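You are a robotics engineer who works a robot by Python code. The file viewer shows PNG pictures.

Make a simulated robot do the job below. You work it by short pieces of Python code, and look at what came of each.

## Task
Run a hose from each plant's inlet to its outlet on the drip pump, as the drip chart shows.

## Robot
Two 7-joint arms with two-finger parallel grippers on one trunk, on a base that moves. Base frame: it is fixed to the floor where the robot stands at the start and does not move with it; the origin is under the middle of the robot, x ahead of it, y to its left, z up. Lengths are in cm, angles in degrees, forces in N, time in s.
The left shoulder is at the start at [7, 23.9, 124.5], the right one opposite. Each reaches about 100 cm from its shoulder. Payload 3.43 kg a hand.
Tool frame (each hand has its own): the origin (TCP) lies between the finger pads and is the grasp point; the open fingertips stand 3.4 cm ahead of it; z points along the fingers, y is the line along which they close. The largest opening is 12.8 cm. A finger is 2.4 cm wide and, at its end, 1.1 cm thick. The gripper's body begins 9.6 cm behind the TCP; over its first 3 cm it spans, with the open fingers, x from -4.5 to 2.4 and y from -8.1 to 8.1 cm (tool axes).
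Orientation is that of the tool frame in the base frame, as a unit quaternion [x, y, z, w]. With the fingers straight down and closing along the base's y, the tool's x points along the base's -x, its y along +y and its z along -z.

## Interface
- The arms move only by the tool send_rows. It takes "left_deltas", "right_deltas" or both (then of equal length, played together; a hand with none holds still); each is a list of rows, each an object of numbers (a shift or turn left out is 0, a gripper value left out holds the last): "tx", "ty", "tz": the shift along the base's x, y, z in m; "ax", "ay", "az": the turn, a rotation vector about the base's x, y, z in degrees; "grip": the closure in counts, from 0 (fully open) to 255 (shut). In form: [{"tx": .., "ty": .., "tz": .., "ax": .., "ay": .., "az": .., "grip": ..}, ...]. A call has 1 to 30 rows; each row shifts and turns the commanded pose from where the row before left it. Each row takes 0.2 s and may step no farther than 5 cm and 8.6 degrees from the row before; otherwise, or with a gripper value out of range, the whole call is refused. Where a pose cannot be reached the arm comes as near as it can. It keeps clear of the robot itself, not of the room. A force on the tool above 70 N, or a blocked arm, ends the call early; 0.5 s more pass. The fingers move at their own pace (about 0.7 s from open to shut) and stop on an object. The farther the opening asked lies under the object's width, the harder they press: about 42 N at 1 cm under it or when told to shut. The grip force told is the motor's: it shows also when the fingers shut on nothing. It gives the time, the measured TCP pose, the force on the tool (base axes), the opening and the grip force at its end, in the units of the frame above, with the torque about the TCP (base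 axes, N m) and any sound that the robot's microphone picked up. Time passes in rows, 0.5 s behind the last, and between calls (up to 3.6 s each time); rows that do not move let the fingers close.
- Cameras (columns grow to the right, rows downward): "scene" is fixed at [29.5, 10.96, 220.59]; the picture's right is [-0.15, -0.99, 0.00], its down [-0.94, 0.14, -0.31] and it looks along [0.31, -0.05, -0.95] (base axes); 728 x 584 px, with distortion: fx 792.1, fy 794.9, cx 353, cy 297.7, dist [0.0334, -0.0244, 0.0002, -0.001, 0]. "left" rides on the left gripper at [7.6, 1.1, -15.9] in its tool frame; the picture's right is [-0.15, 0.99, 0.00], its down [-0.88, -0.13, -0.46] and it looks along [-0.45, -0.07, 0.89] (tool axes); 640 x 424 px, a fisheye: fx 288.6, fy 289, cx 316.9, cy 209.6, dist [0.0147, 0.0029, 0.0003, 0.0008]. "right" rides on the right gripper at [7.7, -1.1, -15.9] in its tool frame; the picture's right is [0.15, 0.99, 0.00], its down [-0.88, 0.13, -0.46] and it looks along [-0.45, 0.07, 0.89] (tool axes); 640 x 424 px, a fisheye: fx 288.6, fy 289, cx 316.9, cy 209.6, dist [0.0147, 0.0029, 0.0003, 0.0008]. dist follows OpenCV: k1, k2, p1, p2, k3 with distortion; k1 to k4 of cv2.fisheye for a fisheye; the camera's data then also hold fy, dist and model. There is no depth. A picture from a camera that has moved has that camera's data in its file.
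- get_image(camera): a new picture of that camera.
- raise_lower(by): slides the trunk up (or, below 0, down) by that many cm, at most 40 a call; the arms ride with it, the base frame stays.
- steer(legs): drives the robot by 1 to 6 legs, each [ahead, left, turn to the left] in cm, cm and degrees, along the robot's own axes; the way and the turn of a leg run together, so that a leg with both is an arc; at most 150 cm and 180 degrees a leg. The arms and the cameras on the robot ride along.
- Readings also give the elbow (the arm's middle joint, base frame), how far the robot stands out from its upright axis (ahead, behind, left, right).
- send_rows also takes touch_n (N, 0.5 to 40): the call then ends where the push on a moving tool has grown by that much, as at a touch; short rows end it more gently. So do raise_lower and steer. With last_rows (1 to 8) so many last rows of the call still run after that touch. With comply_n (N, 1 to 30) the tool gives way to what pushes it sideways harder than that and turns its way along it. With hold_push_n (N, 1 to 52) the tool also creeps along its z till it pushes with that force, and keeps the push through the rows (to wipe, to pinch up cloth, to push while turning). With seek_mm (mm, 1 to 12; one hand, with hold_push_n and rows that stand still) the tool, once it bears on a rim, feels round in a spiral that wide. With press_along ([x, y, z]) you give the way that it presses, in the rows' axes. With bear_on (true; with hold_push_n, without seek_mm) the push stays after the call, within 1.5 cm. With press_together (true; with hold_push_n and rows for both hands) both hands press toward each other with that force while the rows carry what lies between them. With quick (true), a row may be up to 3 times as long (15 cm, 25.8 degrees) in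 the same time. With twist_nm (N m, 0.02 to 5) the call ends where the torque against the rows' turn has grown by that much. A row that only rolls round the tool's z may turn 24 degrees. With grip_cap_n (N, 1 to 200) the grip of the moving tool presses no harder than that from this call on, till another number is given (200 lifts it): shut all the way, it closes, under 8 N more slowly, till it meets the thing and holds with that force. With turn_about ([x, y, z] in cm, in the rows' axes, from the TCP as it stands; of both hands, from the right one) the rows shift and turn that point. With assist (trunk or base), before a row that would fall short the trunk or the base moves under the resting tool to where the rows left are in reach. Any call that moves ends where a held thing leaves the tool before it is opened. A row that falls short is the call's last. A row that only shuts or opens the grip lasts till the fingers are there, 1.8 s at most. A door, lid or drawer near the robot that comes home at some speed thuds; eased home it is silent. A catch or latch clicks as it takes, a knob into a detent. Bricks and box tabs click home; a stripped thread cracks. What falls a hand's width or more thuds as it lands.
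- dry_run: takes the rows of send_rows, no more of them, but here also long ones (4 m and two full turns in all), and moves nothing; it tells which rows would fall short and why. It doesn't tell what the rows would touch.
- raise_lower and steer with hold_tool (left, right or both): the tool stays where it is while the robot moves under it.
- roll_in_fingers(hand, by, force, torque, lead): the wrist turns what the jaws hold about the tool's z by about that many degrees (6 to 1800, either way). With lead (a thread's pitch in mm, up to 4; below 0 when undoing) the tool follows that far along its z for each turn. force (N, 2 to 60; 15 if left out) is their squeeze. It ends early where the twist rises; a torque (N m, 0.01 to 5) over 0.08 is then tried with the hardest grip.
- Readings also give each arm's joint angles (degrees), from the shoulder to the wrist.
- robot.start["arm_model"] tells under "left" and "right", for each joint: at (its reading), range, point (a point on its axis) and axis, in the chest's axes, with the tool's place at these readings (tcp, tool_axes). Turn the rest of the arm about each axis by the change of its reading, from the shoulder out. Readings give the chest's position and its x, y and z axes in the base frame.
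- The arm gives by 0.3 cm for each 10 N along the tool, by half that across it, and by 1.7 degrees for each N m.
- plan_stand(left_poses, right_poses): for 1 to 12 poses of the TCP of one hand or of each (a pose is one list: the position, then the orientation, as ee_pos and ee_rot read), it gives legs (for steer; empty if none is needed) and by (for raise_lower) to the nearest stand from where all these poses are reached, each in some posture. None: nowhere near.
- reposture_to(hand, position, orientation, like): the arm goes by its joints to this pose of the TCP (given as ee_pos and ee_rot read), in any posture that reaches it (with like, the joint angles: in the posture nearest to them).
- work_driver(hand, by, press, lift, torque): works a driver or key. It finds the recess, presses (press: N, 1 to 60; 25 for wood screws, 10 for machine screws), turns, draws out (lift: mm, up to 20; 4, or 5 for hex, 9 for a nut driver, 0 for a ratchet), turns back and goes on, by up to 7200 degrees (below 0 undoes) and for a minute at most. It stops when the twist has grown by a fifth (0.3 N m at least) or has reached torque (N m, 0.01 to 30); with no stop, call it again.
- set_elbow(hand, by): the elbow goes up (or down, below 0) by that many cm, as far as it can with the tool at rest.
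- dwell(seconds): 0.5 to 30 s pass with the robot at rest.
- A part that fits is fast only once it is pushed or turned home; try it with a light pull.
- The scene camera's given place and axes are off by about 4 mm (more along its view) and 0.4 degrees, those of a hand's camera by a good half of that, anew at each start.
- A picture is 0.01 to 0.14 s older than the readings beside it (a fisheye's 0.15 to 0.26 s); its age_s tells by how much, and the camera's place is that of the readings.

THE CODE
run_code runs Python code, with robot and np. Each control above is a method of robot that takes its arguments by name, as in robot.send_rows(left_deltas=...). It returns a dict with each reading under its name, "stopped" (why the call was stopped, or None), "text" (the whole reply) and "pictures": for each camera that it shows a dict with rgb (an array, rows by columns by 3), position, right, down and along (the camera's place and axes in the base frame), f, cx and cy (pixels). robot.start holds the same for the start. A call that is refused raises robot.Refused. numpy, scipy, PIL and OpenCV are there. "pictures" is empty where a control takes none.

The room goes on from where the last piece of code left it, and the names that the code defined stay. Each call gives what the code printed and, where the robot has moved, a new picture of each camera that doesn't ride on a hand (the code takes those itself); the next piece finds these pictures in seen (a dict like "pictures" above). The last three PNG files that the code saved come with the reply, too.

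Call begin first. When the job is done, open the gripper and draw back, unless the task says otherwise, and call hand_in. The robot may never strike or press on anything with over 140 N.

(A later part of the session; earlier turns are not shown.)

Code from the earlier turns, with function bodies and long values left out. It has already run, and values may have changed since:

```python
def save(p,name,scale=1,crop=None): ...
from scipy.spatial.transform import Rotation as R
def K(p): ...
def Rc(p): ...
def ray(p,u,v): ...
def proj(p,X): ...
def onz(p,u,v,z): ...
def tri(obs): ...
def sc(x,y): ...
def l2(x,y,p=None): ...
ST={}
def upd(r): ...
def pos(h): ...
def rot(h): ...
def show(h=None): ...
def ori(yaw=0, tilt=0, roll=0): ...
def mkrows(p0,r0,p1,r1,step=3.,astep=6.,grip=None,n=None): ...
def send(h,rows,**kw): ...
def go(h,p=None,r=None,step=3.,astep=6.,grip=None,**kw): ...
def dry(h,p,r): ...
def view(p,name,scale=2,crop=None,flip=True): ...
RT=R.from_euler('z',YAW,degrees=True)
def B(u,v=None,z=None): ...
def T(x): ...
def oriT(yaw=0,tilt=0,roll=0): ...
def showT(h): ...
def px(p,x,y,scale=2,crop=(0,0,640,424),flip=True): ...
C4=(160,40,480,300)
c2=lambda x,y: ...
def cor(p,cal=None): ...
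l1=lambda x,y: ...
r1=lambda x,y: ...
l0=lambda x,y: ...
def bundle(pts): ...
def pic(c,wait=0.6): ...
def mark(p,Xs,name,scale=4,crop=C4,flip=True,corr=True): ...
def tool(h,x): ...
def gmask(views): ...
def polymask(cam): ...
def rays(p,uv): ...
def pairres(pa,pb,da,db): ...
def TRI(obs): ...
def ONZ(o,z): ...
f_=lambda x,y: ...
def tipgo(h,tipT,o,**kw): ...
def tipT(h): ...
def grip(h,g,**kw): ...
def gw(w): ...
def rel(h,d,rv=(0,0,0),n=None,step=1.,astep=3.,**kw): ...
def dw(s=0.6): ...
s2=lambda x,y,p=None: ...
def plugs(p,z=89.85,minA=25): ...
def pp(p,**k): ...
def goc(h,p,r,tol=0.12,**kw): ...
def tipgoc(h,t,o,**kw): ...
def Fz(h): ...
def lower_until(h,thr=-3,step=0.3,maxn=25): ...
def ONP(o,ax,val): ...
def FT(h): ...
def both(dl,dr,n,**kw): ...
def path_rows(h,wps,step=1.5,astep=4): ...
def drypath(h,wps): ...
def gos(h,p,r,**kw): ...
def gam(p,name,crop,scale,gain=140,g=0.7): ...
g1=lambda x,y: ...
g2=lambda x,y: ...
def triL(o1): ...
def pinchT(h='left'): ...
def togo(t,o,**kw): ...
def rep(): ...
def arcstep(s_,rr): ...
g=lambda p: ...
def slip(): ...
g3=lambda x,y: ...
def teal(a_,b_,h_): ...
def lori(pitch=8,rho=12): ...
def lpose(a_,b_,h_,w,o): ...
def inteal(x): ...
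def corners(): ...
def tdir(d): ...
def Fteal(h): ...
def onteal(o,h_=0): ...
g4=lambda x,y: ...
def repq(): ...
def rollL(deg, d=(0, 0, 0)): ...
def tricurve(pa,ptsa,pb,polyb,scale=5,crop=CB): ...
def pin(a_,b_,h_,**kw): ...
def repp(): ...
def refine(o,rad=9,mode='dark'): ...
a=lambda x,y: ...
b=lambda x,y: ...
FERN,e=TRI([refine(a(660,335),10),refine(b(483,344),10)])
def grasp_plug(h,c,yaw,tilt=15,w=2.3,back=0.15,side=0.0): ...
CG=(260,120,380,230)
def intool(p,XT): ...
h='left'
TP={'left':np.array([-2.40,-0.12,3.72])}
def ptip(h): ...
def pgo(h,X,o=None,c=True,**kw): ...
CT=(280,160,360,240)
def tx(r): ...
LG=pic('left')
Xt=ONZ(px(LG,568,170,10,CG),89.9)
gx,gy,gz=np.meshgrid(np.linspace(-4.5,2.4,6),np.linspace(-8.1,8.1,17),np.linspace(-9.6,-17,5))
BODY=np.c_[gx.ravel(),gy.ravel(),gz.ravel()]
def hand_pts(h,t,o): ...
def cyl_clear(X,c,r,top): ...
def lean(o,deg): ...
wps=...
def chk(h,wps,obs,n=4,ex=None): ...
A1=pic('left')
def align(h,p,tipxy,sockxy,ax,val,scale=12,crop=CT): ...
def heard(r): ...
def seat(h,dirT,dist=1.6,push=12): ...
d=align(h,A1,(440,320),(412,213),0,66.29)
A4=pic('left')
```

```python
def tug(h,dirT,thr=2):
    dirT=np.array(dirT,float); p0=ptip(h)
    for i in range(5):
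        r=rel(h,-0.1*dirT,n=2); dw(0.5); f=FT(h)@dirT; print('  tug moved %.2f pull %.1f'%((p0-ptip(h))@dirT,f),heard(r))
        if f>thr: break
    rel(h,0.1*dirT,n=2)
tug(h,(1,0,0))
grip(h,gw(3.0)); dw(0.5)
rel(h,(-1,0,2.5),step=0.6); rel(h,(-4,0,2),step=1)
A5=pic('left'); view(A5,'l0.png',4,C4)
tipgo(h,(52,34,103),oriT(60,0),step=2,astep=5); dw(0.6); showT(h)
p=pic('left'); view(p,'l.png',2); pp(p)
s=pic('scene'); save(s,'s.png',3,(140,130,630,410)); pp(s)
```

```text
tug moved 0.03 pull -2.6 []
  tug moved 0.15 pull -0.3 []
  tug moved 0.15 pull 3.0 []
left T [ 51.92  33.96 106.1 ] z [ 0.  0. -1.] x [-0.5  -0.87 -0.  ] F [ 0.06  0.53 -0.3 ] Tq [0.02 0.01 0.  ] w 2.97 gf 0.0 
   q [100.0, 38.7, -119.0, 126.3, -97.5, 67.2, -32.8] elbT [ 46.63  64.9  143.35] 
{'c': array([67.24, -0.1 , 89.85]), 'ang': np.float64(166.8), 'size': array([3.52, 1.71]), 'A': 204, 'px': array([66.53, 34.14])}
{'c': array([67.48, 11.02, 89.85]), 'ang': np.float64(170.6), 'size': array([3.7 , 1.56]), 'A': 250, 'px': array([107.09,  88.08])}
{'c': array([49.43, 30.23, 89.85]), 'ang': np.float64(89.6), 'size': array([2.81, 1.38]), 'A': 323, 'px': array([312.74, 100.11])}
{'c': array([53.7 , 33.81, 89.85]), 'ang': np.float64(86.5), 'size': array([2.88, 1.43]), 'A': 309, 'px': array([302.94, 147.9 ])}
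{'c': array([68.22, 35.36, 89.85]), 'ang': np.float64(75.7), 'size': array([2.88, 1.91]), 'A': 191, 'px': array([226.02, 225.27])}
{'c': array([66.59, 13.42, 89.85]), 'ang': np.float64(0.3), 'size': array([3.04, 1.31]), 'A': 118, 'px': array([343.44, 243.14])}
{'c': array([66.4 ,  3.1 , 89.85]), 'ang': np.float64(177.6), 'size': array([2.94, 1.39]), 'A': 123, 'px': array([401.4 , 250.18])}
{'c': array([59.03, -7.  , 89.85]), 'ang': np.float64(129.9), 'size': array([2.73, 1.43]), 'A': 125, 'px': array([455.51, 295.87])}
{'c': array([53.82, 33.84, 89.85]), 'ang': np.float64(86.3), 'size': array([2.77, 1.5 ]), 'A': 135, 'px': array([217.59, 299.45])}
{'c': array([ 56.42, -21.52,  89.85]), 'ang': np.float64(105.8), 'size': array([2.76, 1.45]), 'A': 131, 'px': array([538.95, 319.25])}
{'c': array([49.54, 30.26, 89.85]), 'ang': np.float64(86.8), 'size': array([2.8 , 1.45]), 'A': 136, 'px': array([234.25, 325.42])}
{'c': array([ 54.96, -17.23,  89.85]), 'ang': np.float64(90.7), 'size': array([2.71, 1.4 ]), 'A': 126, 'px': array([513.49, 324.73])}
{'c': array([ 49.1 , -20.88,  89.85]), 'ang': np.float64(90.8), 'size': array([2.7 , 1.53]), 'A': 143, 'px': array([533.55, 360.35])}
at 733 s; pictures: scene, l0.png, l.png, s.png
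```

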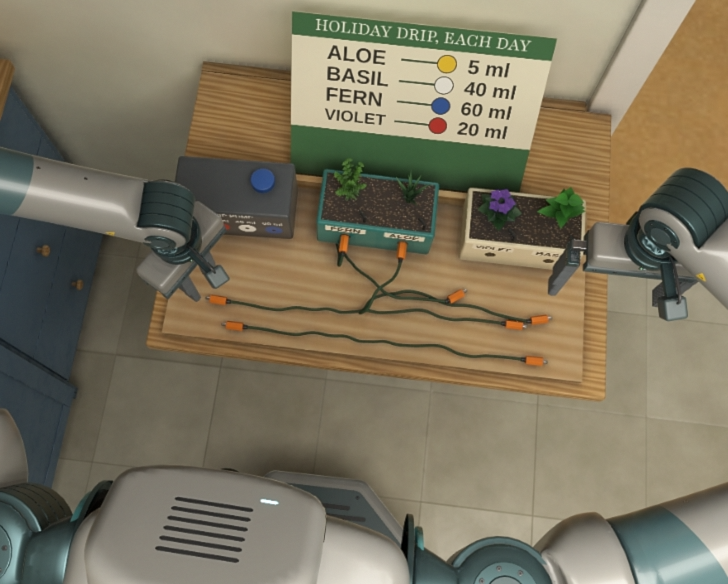

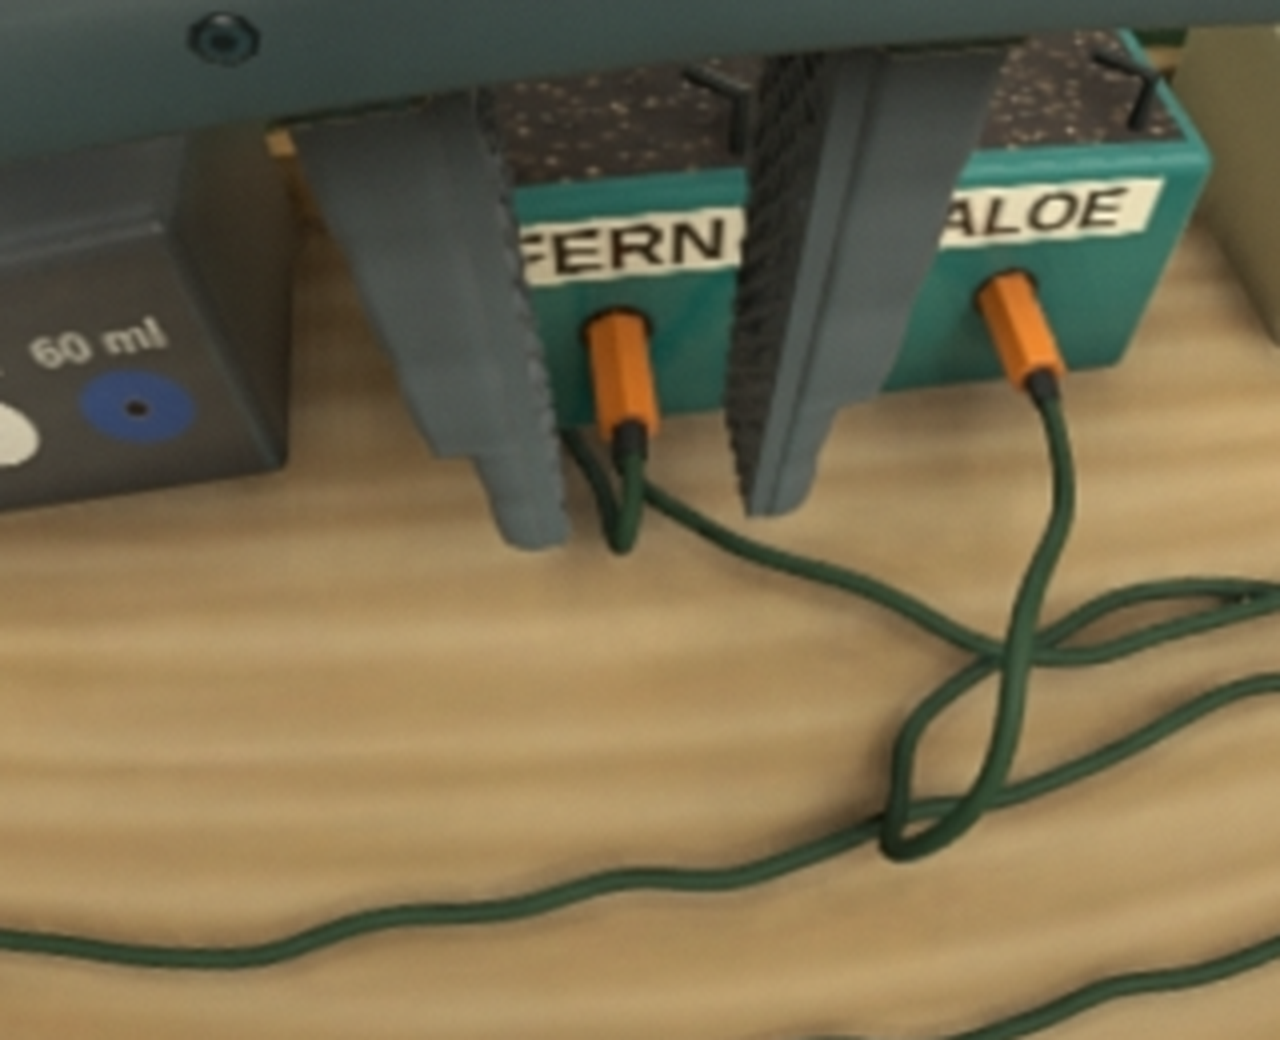

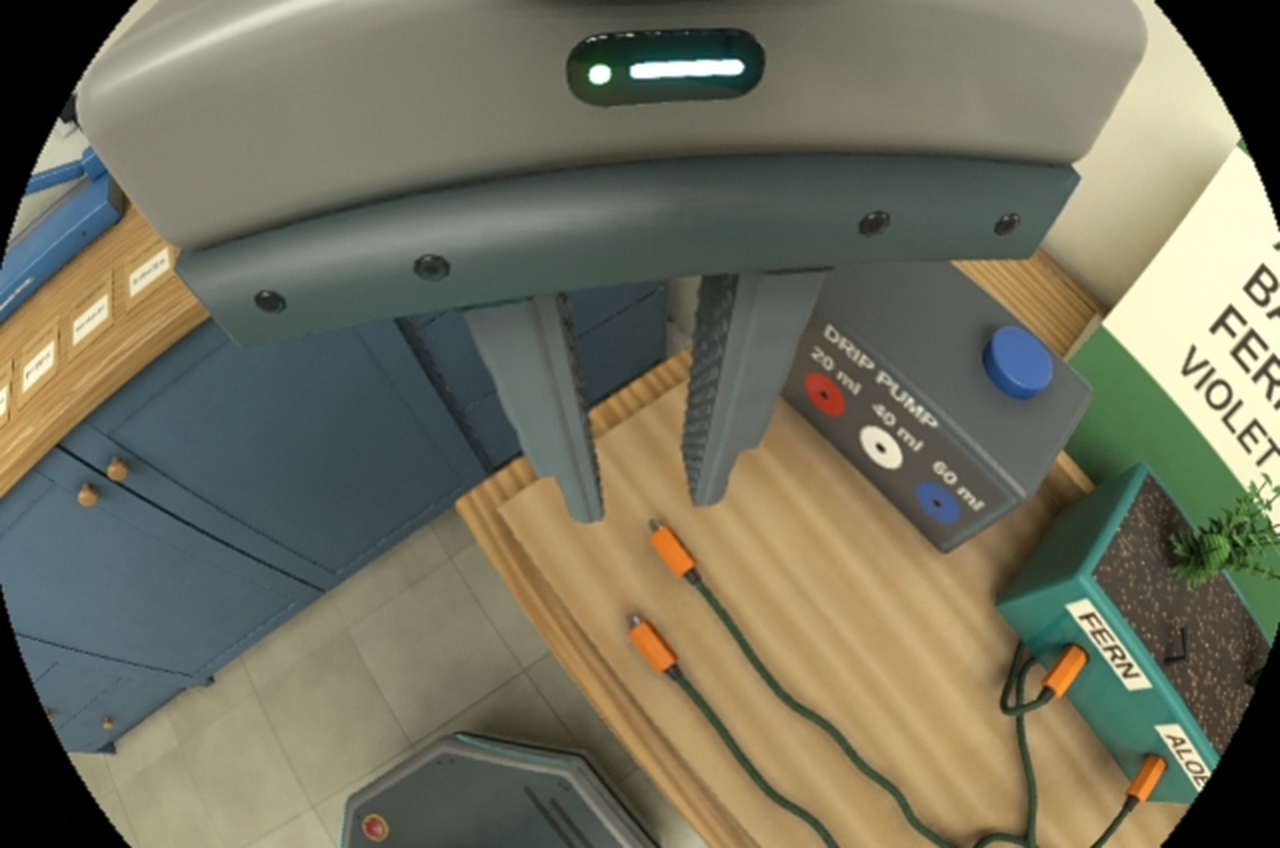

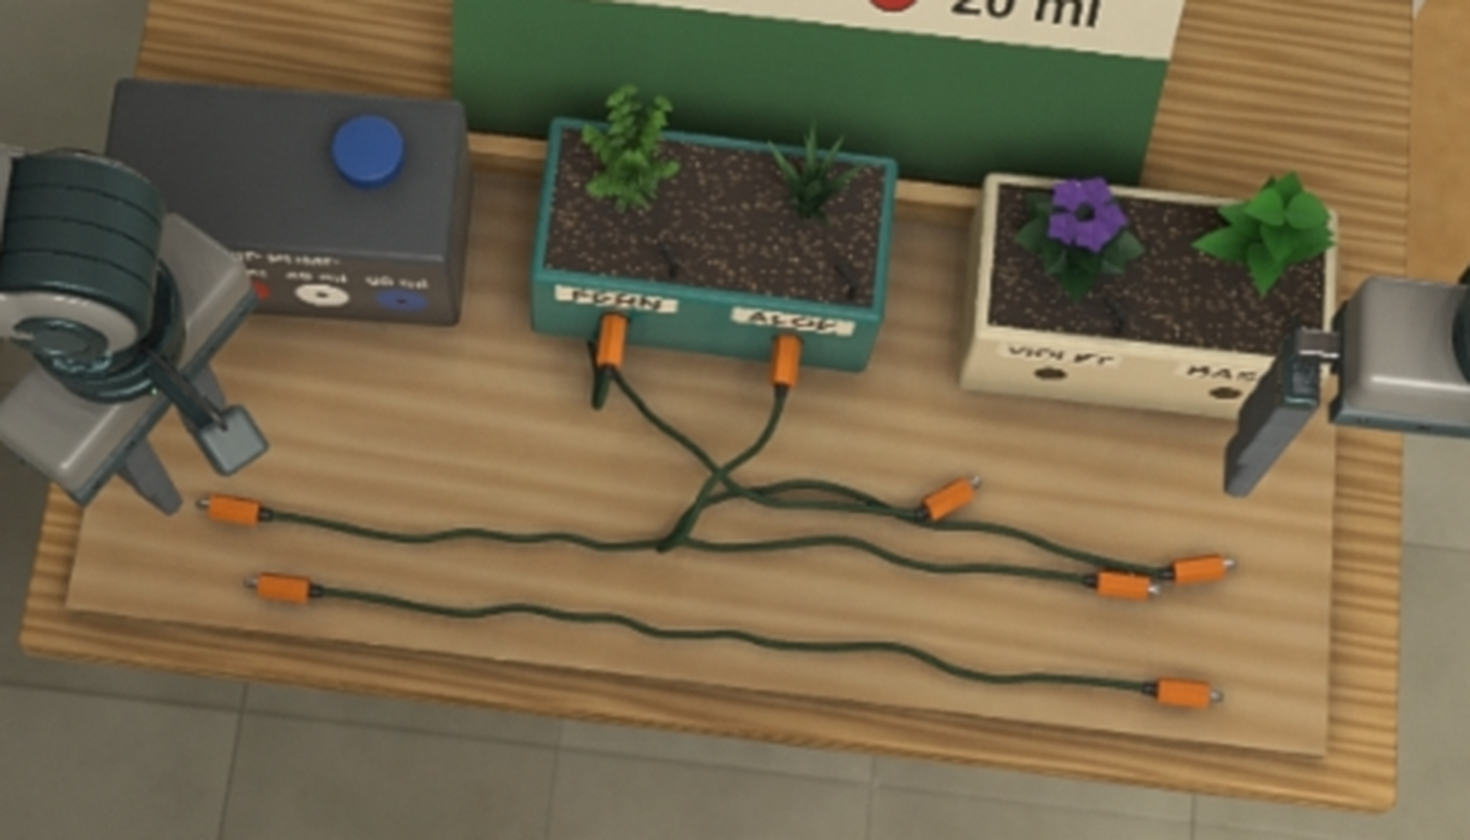

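```python
P_a=p
for nm,a,b in [('red',(824,394),(177,482)),('white',(880,447),(251,468)),('blue',(937,503),(337,454))]:
    print(nm,TRI([px(P_a,*a),px(A1,*b)]))
print(ONP(px(A1,116,493),0,65.85))
SC=(140,130,630,410)
for xy in [(100,238),(447,256),(463,103),(118,80)]: print(ONZ(px(s,*xy,3,SC,False),98.2))
print(ONZ(px(s,368,150,3,SC,False),99.3))
wps=[((66,33,106),oriT(90,0)),((70.9,32.7,104),oriT(90,0)),((70.9,32.7,93.3),oriT(90,0)),((70.5,36.7,94.3),oriT(90,0))]
print(drypath(h,wps))
```

```text
red (array([66.03, 34.81, 93.23]), [0.05, 0.05])
white (array([66.26, 30.22, 93.19]), [0.08, 0.08])
blue (array([66.29, 25.57, 93.32]), [0.04, 0.04])
[65.85 39.29 93.33]
[66.2  42.07 98.2 ]
[67.3 22.7 98.2]
[76.76 23.06 98.2 ]
[75.96 42.78 98.2 ]
[72.71 27.82 99.3 ]
every row is in reach
at 733 s; pictures: scene
```

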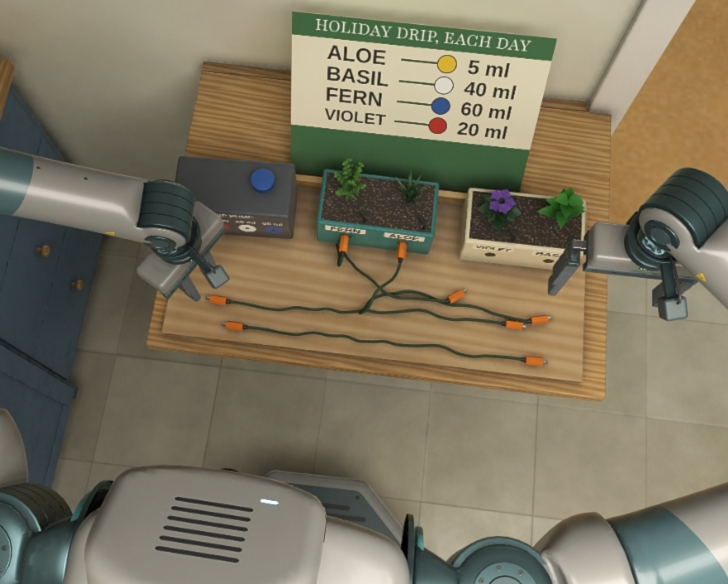

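```python
o=oriT(92,0)
tipgo(h,(66,33,106),o,step=2,astep=5,grip=gw(12.0)); tipgoc(h,(71.2,32.6,100.5),o,step=1.5); dw(0.5); showT(h)
p=pic('left'); view(p,'l.png',2)
```

```text
left T [ 71.14  32.72 103.81] z [-0.  0. -1.] x [ 0.03 -1.   -0.  ] F [ 0.22 -0.04 -0.2 ] Tq [-0.02 -0.03  0.01] w 11.96 gf 0.1 
   q [94.9, 27.4, -115.0, 87.1, -84.4, 67.6, -30.4] elbT [ 51.28  57.21 140.3 ]
at 740 s; pictures: scene, l.png
```

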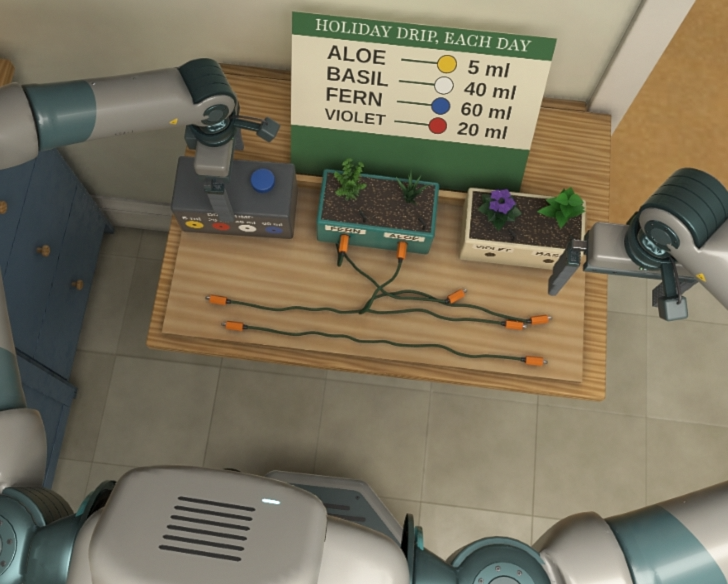

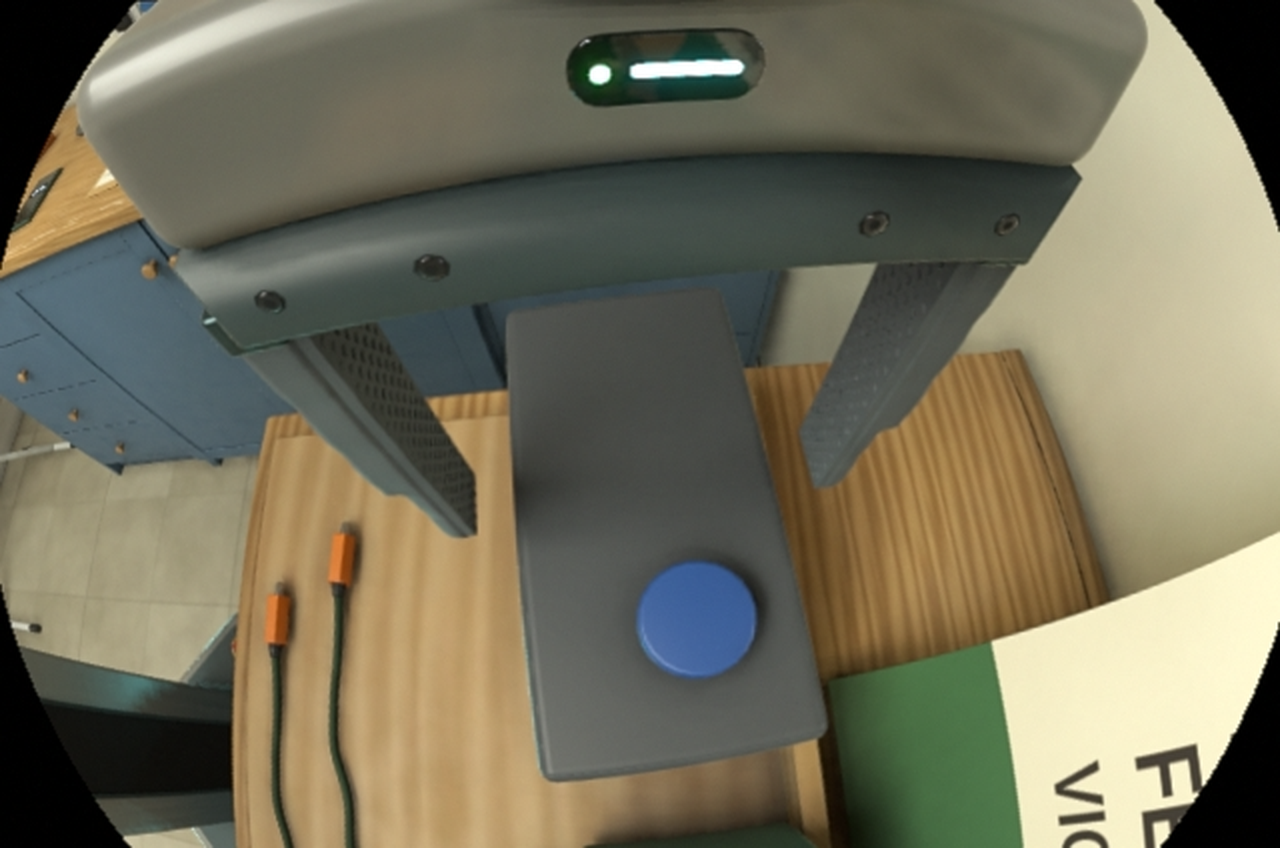

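```python
rel(h,np.array([71.2,32.6,93.4])-tipT(h),step=0.5,touch_n=4); dw(0.5); print(tipT(h),FT(h))
if not ST['stopped'] and tipT(h)[2]<93.7:
    grip(h,gw(10.6)); grip(h,gw(7)); dw(0.5); showT(h)
    rel(h,(-0.3,0,1.6),step=0.3); dw(0.5); showT(h)
    rel(h,(-1.0,3.8,0),step=0.6); dw(0.5); showT(h)
    lower_until(h,-4,0.3)
p=pic('left'); view(p,'l.png',2)
```

```text
[71.1  32.5  93.29] [ 0.55  0.25 -0.3 ]
left T [71.07 32.48 96.7 ] z [-0.  0. -1.] x [ 0.03 -1.   -0.  ] F [-2.82 -1.07  0.2 ] Tq [ 0.97 -0.19  0.26] w 10.22 gf 41.6 
   q [87.8, 25.3, -116.2, 82.3, -88.6, 62.9, -31.0] elbT [ 51.71  55.85 135.86] 
left T [70.94 32.64 98.4 ] z [-0.  0. -1.] x [ 0.03 -1.   -0.  ] F [ -0.08   0.29 -19.5 ] Tq [-0.04  0.02  0.02] w 10.22 gf 42.2 
   q [90.8, 25.6, -118.0, 84.5, -86.7, 62.6, -30.2] elbT [ 51.43  56.04 137.73] 
left T [69.94 36.34 98.45] z [-0.  0. -1.] x [ 0.03 -1.   -0.  ] F [  0.03  -0.1  -18.5 ] Tq [-0.03  0.03 -0.01] w 10.22 gf 41.9 
   q [91.3, 30.4, -118.6, 88.0, -88.0, 62.2, -31.2] elbT [ 50.18  59.37 137.83] 
  z 94.66 Fz -18.9 [0.   0.   0.03]
  z 94.34 Fz -18.2 [-0.02 -0.01  0.01]
  z 93.96 Fz -18.2 [-0.04 -0.   -0.02]
  z 93.72 Fz -19.3 [-0.02  0.   -0.01]
  z 93.50 Fz -19.0 [-0.06  0.02  0.03]
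  z 93.24 Fz -14.3 [0.17 0.14 0.03]
  z 93.37 Fz -4.0 [0.49 0.69 0.1 ]
  z 93.34 Fz 2.5 [-0.58 -0.63  0.38]
at 761 s; pictures: scene, l.png
```

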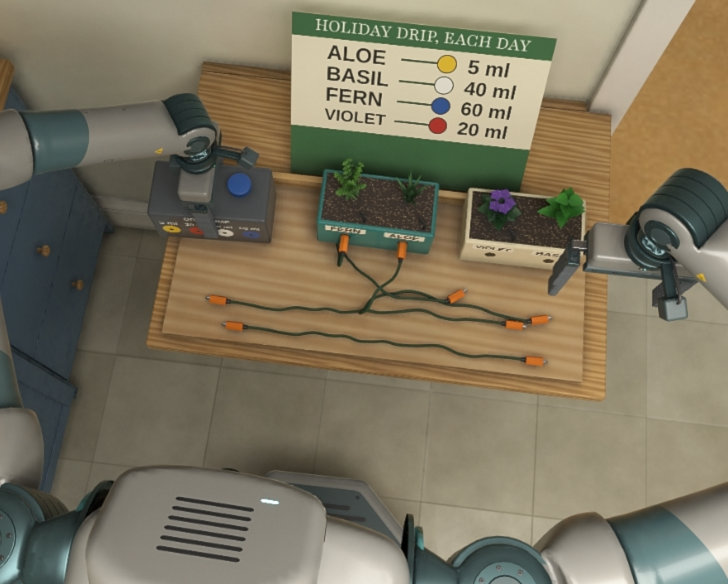

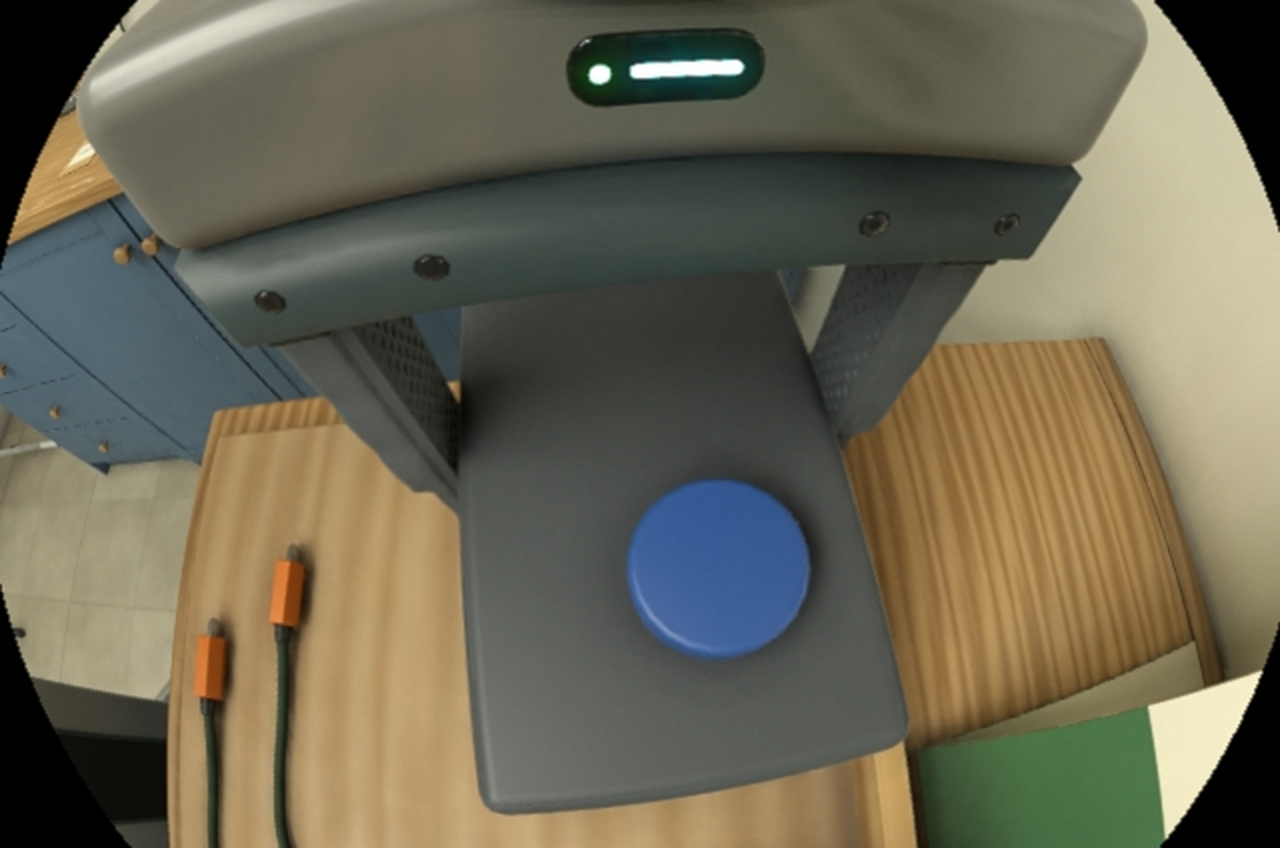

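```python
PUMP_T=tipT(h).copy(); print(PUMP_T)
grip(h,gw(10.6)); grip(h,gw(12)); dw(0.5); rel(h,(0,0,8),step=0.8); rel(h,(-4,4,6),step=1.5)
tipgo(h,(52,48,112),oriT(70,0),step=2.5,astep=5); dw(0.5); showT(h)
wpsR=[((58,-8,118),oriT(-45,0)),((68,7,114),oriT(-90,0)),((71.3,8.2,112),oriT(-90,0))]
print(drypath('right',wpsR))
print(drypath('right',wpsR+[((71.3,8.2,95.3),oriT(-90,0)),((63.5,8.2,98),oriT(-90,0)),((63.5,10,98),oriT(0,0)),((66.4,17.6,95.3),oriT(0,0))]))
```

```text
[69.88 36.34 93.34]
left T [ 51.89  48.21 115.39] z [ 0. -0. -1.] x [-0.34 -0.94  0.  ] F [-0.74 -0.72  0.3 ] Tq [-0.02 -0.01 -0.02] w 12.01 gf 0.1 
   q [112.3, 61.1, -116.8, 127.2, -85.8, 77.9, -46.4] elbT [ 33.93  76.15 145.92] 
every row is in reach
every row is in reach
at 772 s; pictures: scene
```

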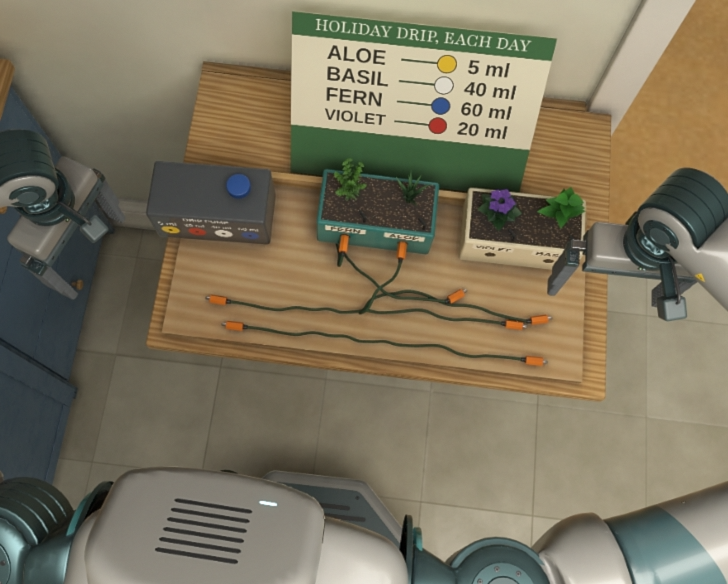

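```python
h='right'
grip(h,gw(12))
send(h,path_rows(h,wpsR,2,5)); dw(0.5)
tipgoc(h,(71.3,8.1,101),oriT(-90,0),step=0.8,touch_n=4); dw(0.5); showT(h)
p=pic('right'); view(p,'r.png',2)
```

```text
right T [ 71.41   8.16 104.37] z [-0.  0. -1.] x [-0.  1.  0.] F [0.8  0.11 1.3 ] Tq [ 0.04 -0.01  0.  ] w 11.99 gf 0.0 
   q [77.3, 21.1, -85.6, 82.9, -101.7, 88.2, -28.7] elbT [ 51.8  -20.08 130.12]
at 786 s; pictures: scene, r.png
```

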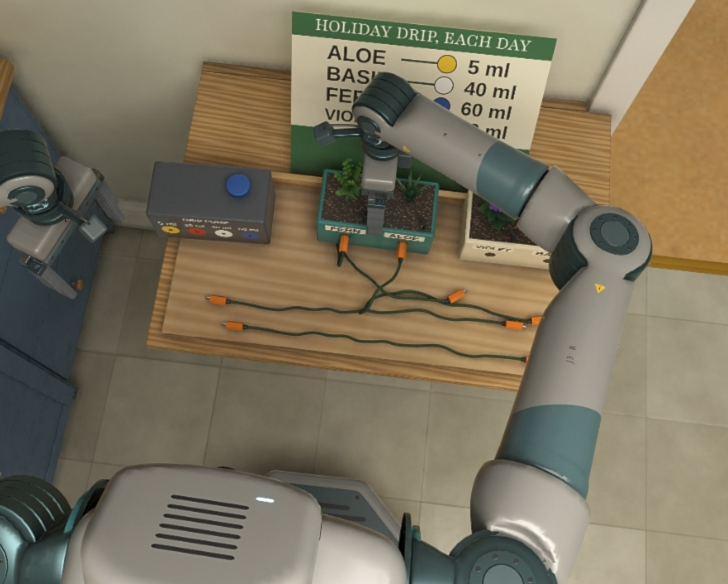

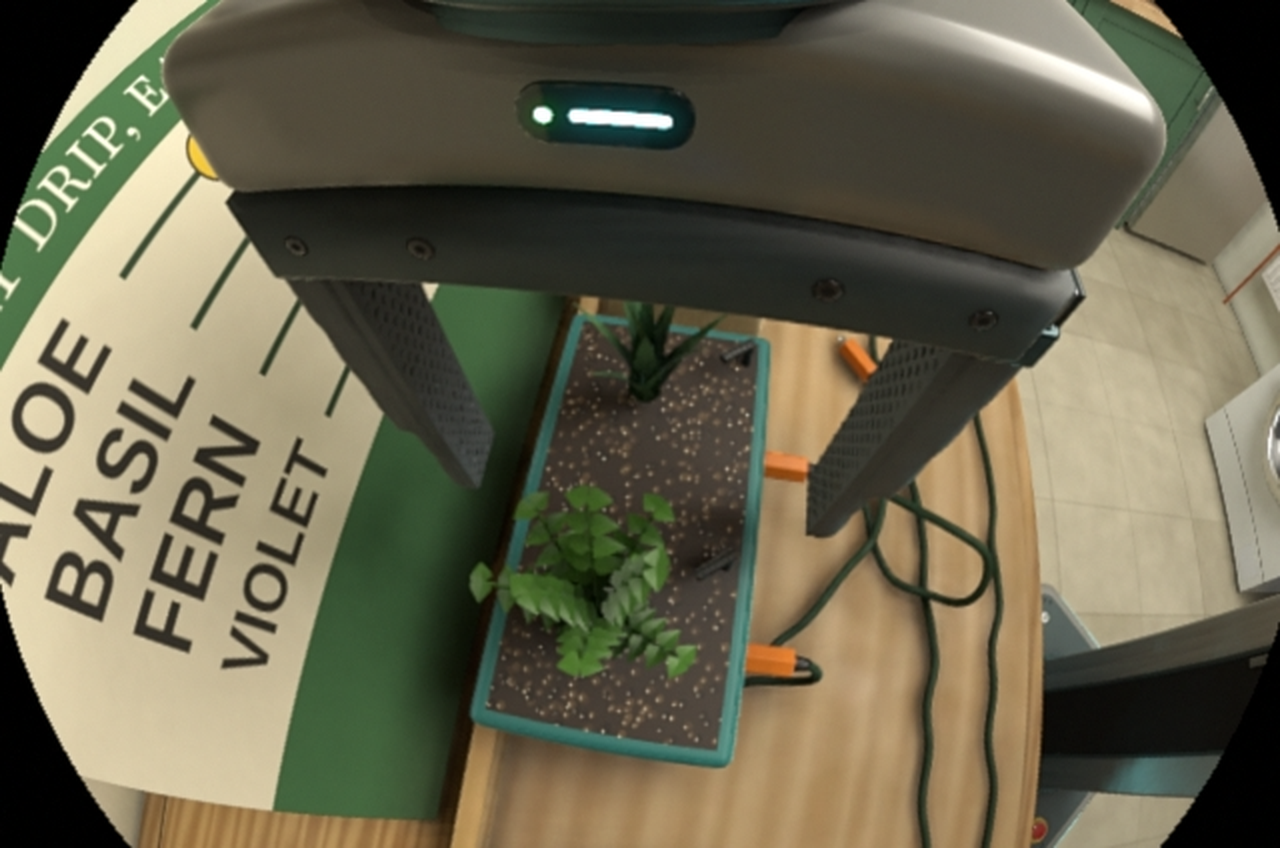

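```python
rel(h,np.array([71.35,8.1,95.3])-tipT(h),step=0.4,touch_n=3); dw(0.5); print(tipT(h),FT(h))
if tipT(h)[2]<95.7:
    grip(h,gw(10.6)); grip(h,gw(7)); dw(0.5); showT(h); TEAL0=tipT(h).copy()
    rel(h,(-0.5,0,2.5),step=0.3); dw(0.5); showT(h)
p=pic('right'); view(p,'r.png',2)
```

```text
[71.31  7.99 95.42] [0.7  0.08 0.4 ]
right T [71.38  8.11 98.6 ] z [ 0.  0. -1.] x [-0.  1.  0.] F [3.36 0.59 0.3 ] Tq [-0.04  0.15 -0.04] w 10.18 gf 42.4 
   q [73.3, 20.3, -87.5, 79.7, -105.1, 83.7, -30.1] elbT [ 51.57 -19.45 127.07] 
right T [ 70.73   7.88 101.05] z [ 0.  0. -1.] x [-0.  1.  0.] F [ -0.48  -0.13 -17.4 ] Tq [-0.03 -0.01 -0.01] w 10.18 gf 42.2 
   q [74.9, 21.3, -86.8, 83.2, -103.9, 85.9, -28.0] elbT [ 51.65 -20.18 128.06]
at 796 s; pictures: scene, r.png
```

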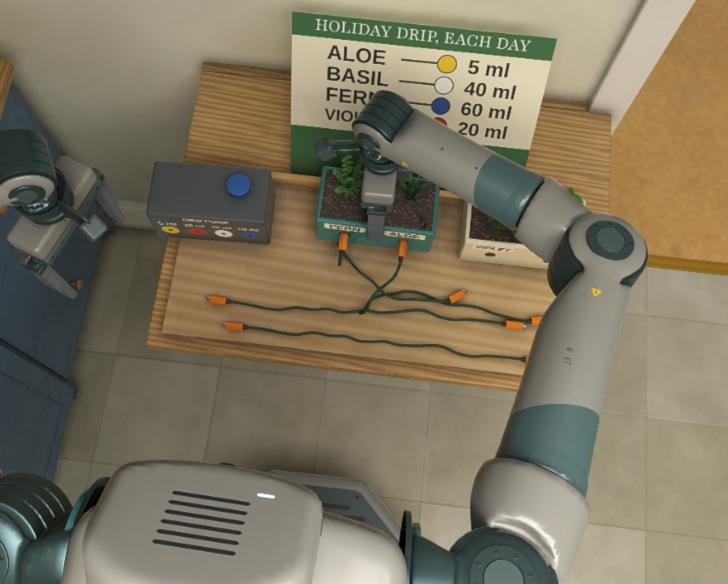

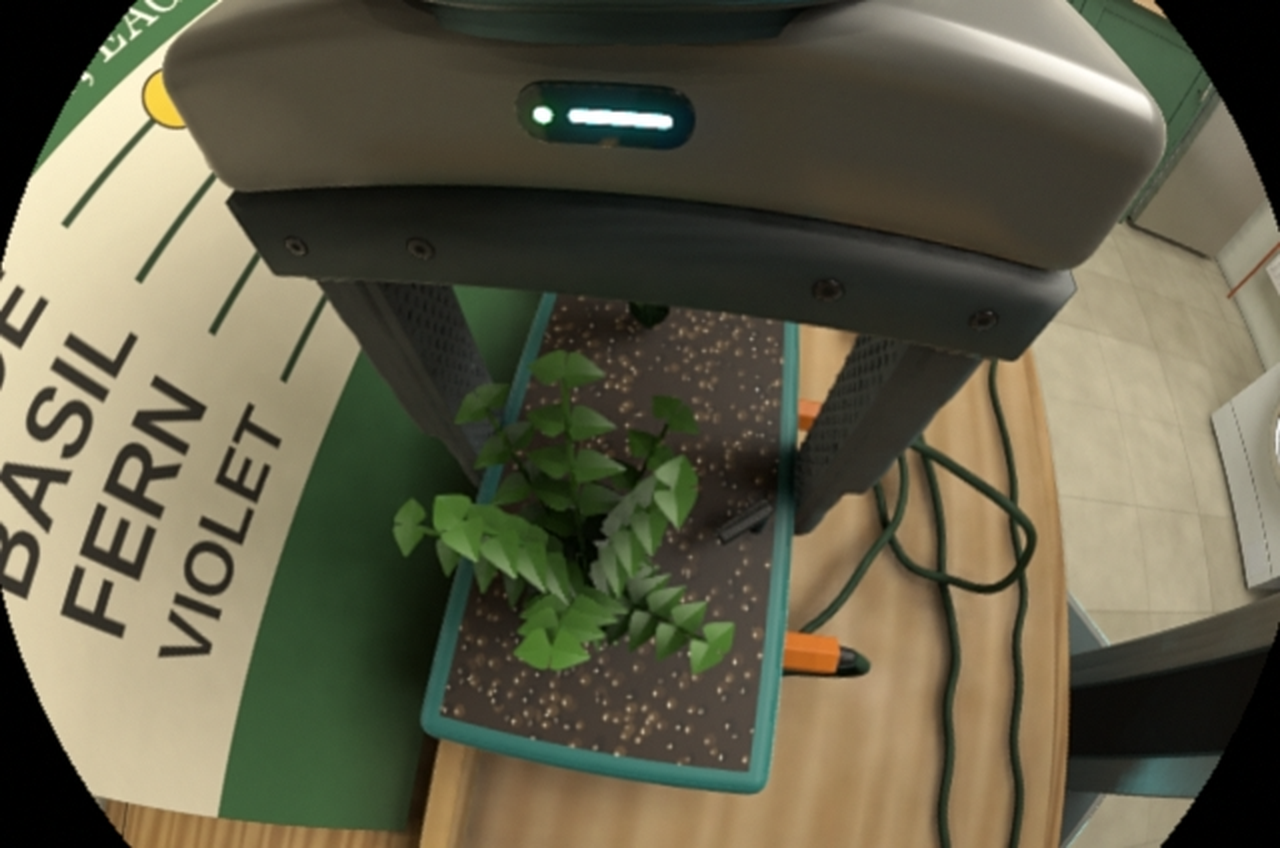

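```python
zc=97.9
for th,u_,v_ in [(15,67.5,10),(30,65.7,12),(50,64.2,14),(70,64.2,16),(90,65.3,17.3)]:
    tipgo(h,(u_,v_,zc),oriT(-90+th,0),step=0.6,astep=3); dw(0.5); print(tipT(h),FT(h),RT.inv().apply(ST[h+'_ft_torque']))
    if np.linalg.norm(FT(h)[:2])>4: break
p=pic('right'); view(p,'r.png',2)
s=pic('scene'); save(s,'s.png',3,SC)
q_=pic('left'); view(q_,'l.png',2)
```

```text
[67.54 10.08 98.01] [ -0.01   0.41 -16.8 ] [-0.05 -0.02 -0.01]
[65.66 12.01 97.96] [  0.94   0.36 -16.7 ] [ 0.    0.   -0.04]
[64.17 14.04 97.96] [  0.48  -1.01 -17.3 ] [-0.03 -0.02 -0.06]
[64.26 16.04 97.87] [  0.02   0.32 -16.8 ] [ 0.   -0.05 -0.01]
[65.3  17.07 97.85] [  1.16   0.31 -17.8 ] [-0.02 -0.04  0.01]
at 810 s; pictures: scene, r.png, s.png, l.png
```

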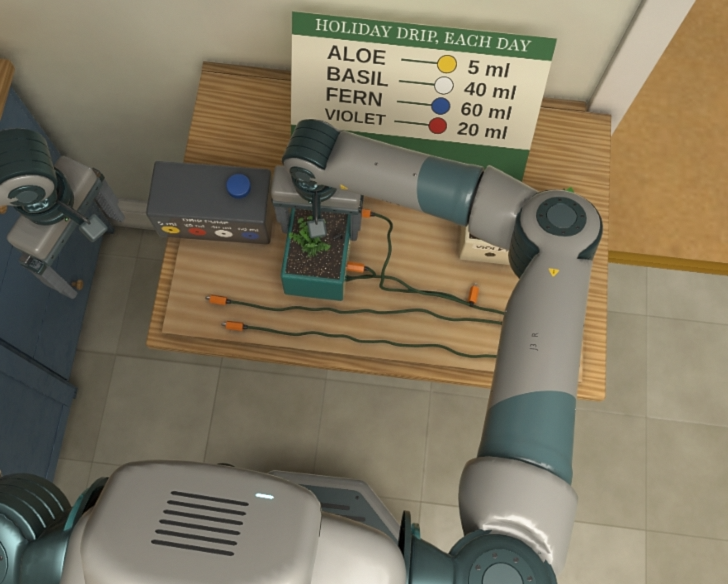

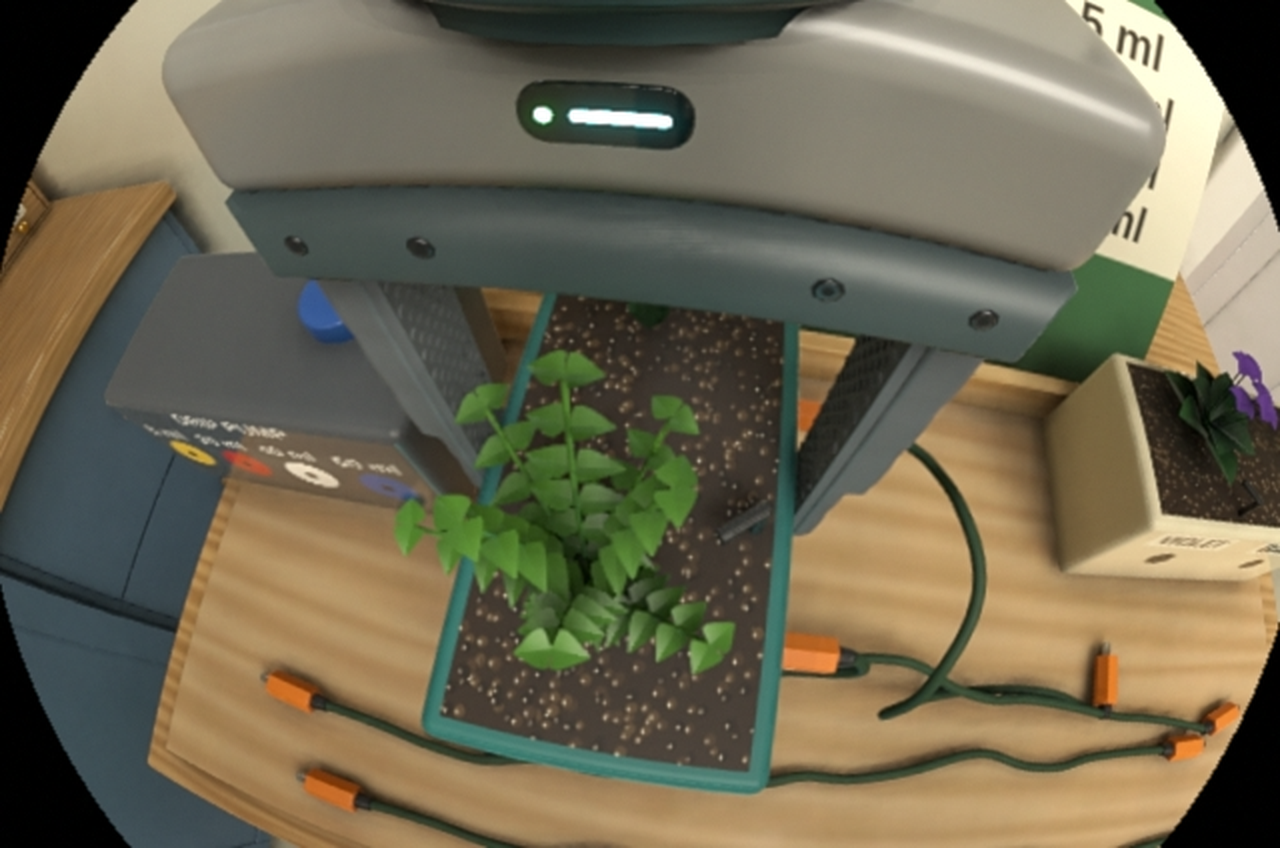

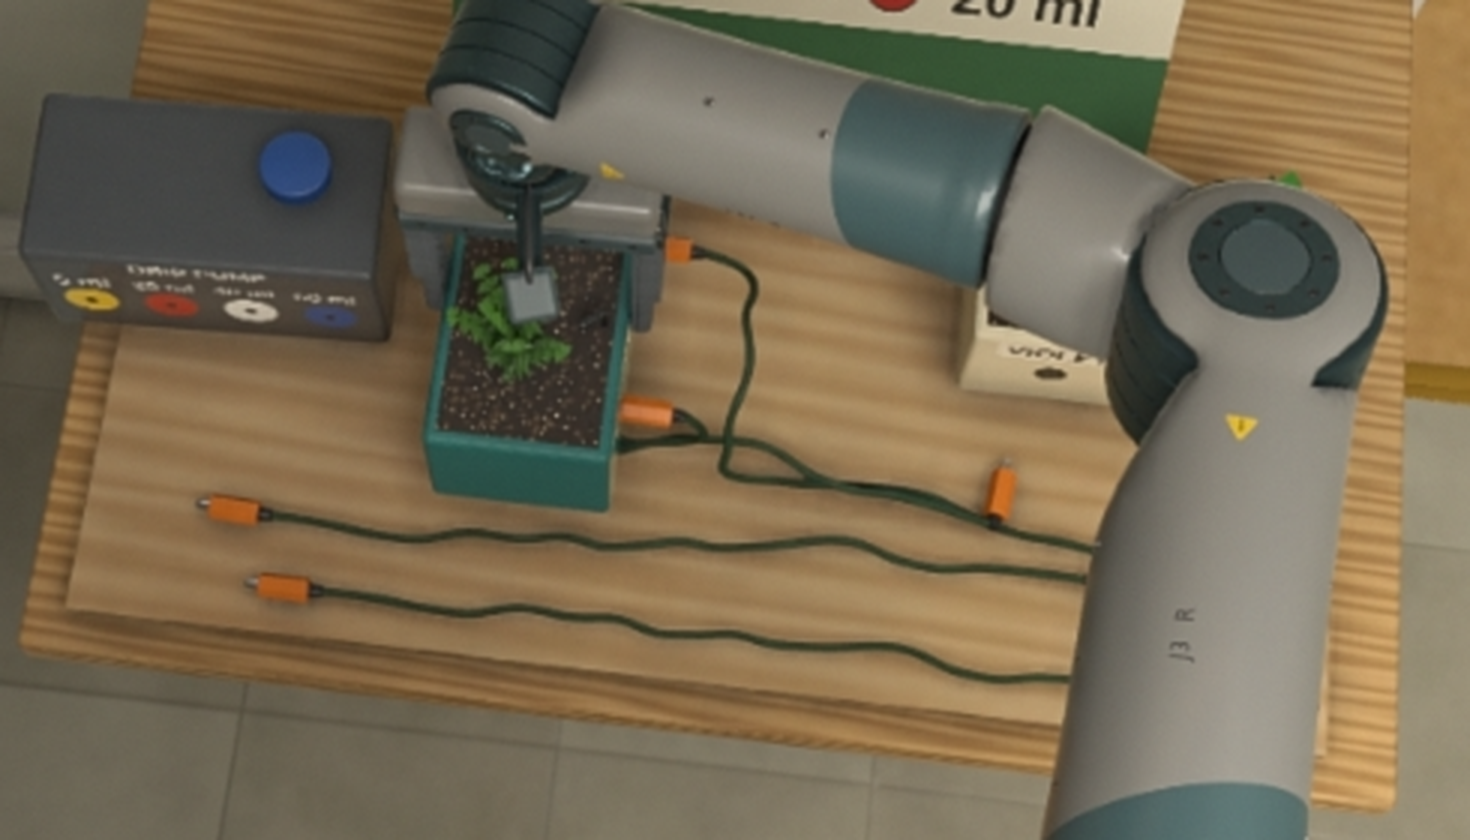

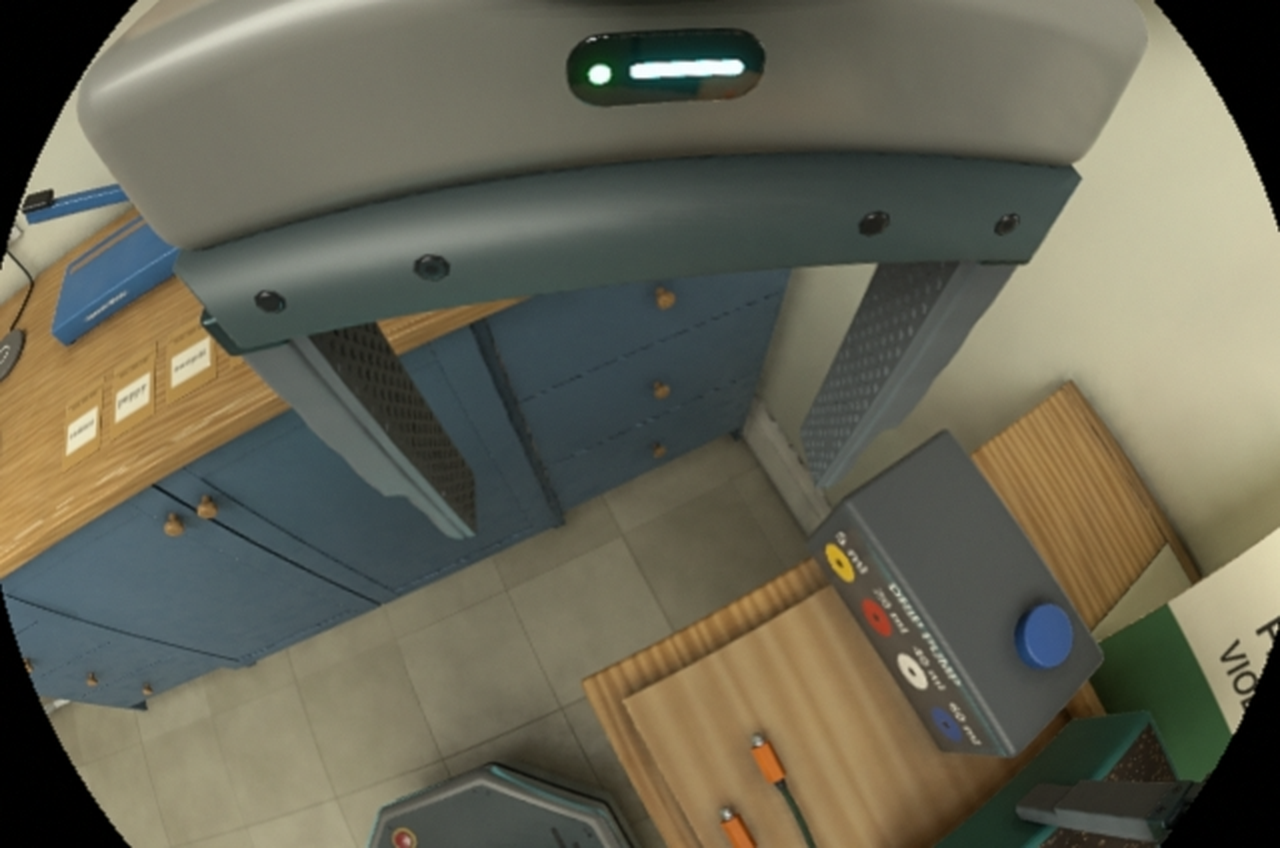

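```python
tipgoc(h,(66.15,17.5,96.5),oriT(0,0),step=0.4,touch_n=4); dw(0.5); print(tipT(h),FT(h))
lower_until(h,-3,0.3); showT(h); TEAL1=tipT(h).copy()
grip(h,gw(10.6)); grip(h,gw(11.6)); dw(0.5); showT(h)
p=pic('right'); view(p,'r.png',2)
```

```text
[66.01 17.37 96.48] [ -0.84  -0.33 -16.4 ]
  z 96.09 Fz -17.1 [ 0.   -0.04  0.02]
  z 95.80 Fz -18.1 [ 0.02 -0.   -0.02]
  z 95.66 Fz -16.3 [-0.03  0.    0.02]
  z 95.46 Fz -14.2 [0.   0.03 0.02]
  z 95.16 Fz -7.9 [-0.02  0.06 -0.02]
  z 95.13 Fz -0.5 [-0.05 -0.03  0.03]
right T [66.02 17.55 98.53] z [ 0.   -0.01 -1.  ] x [-1.  0. -0.] F [ 2.19 -2.   -0.5 ] Tq [-0.05 -0.03  0.03] w 10.18 gf 41.8 
   q [76.5, 11.9, -95.0, 83.9, -102.9, 81.2, -106.2] elbT [ 53.21 -13.12 128.47] 
right T [66.26 17.66 98.68] z [-0.   -0.01 -1.  ] x [-1.  0.  0.] F [-0.39  0.31 -0.1 ] Tq [ 0.04 -0.02  0.02] w 11.58 gf 0.0 
   q [76.6, 11.9, -95.0, 83.7, -102.5, 81.4, -106.5] elbT [ 53.42 -13.48 128.75]
at 825 s; pictures: scene, r.png
```

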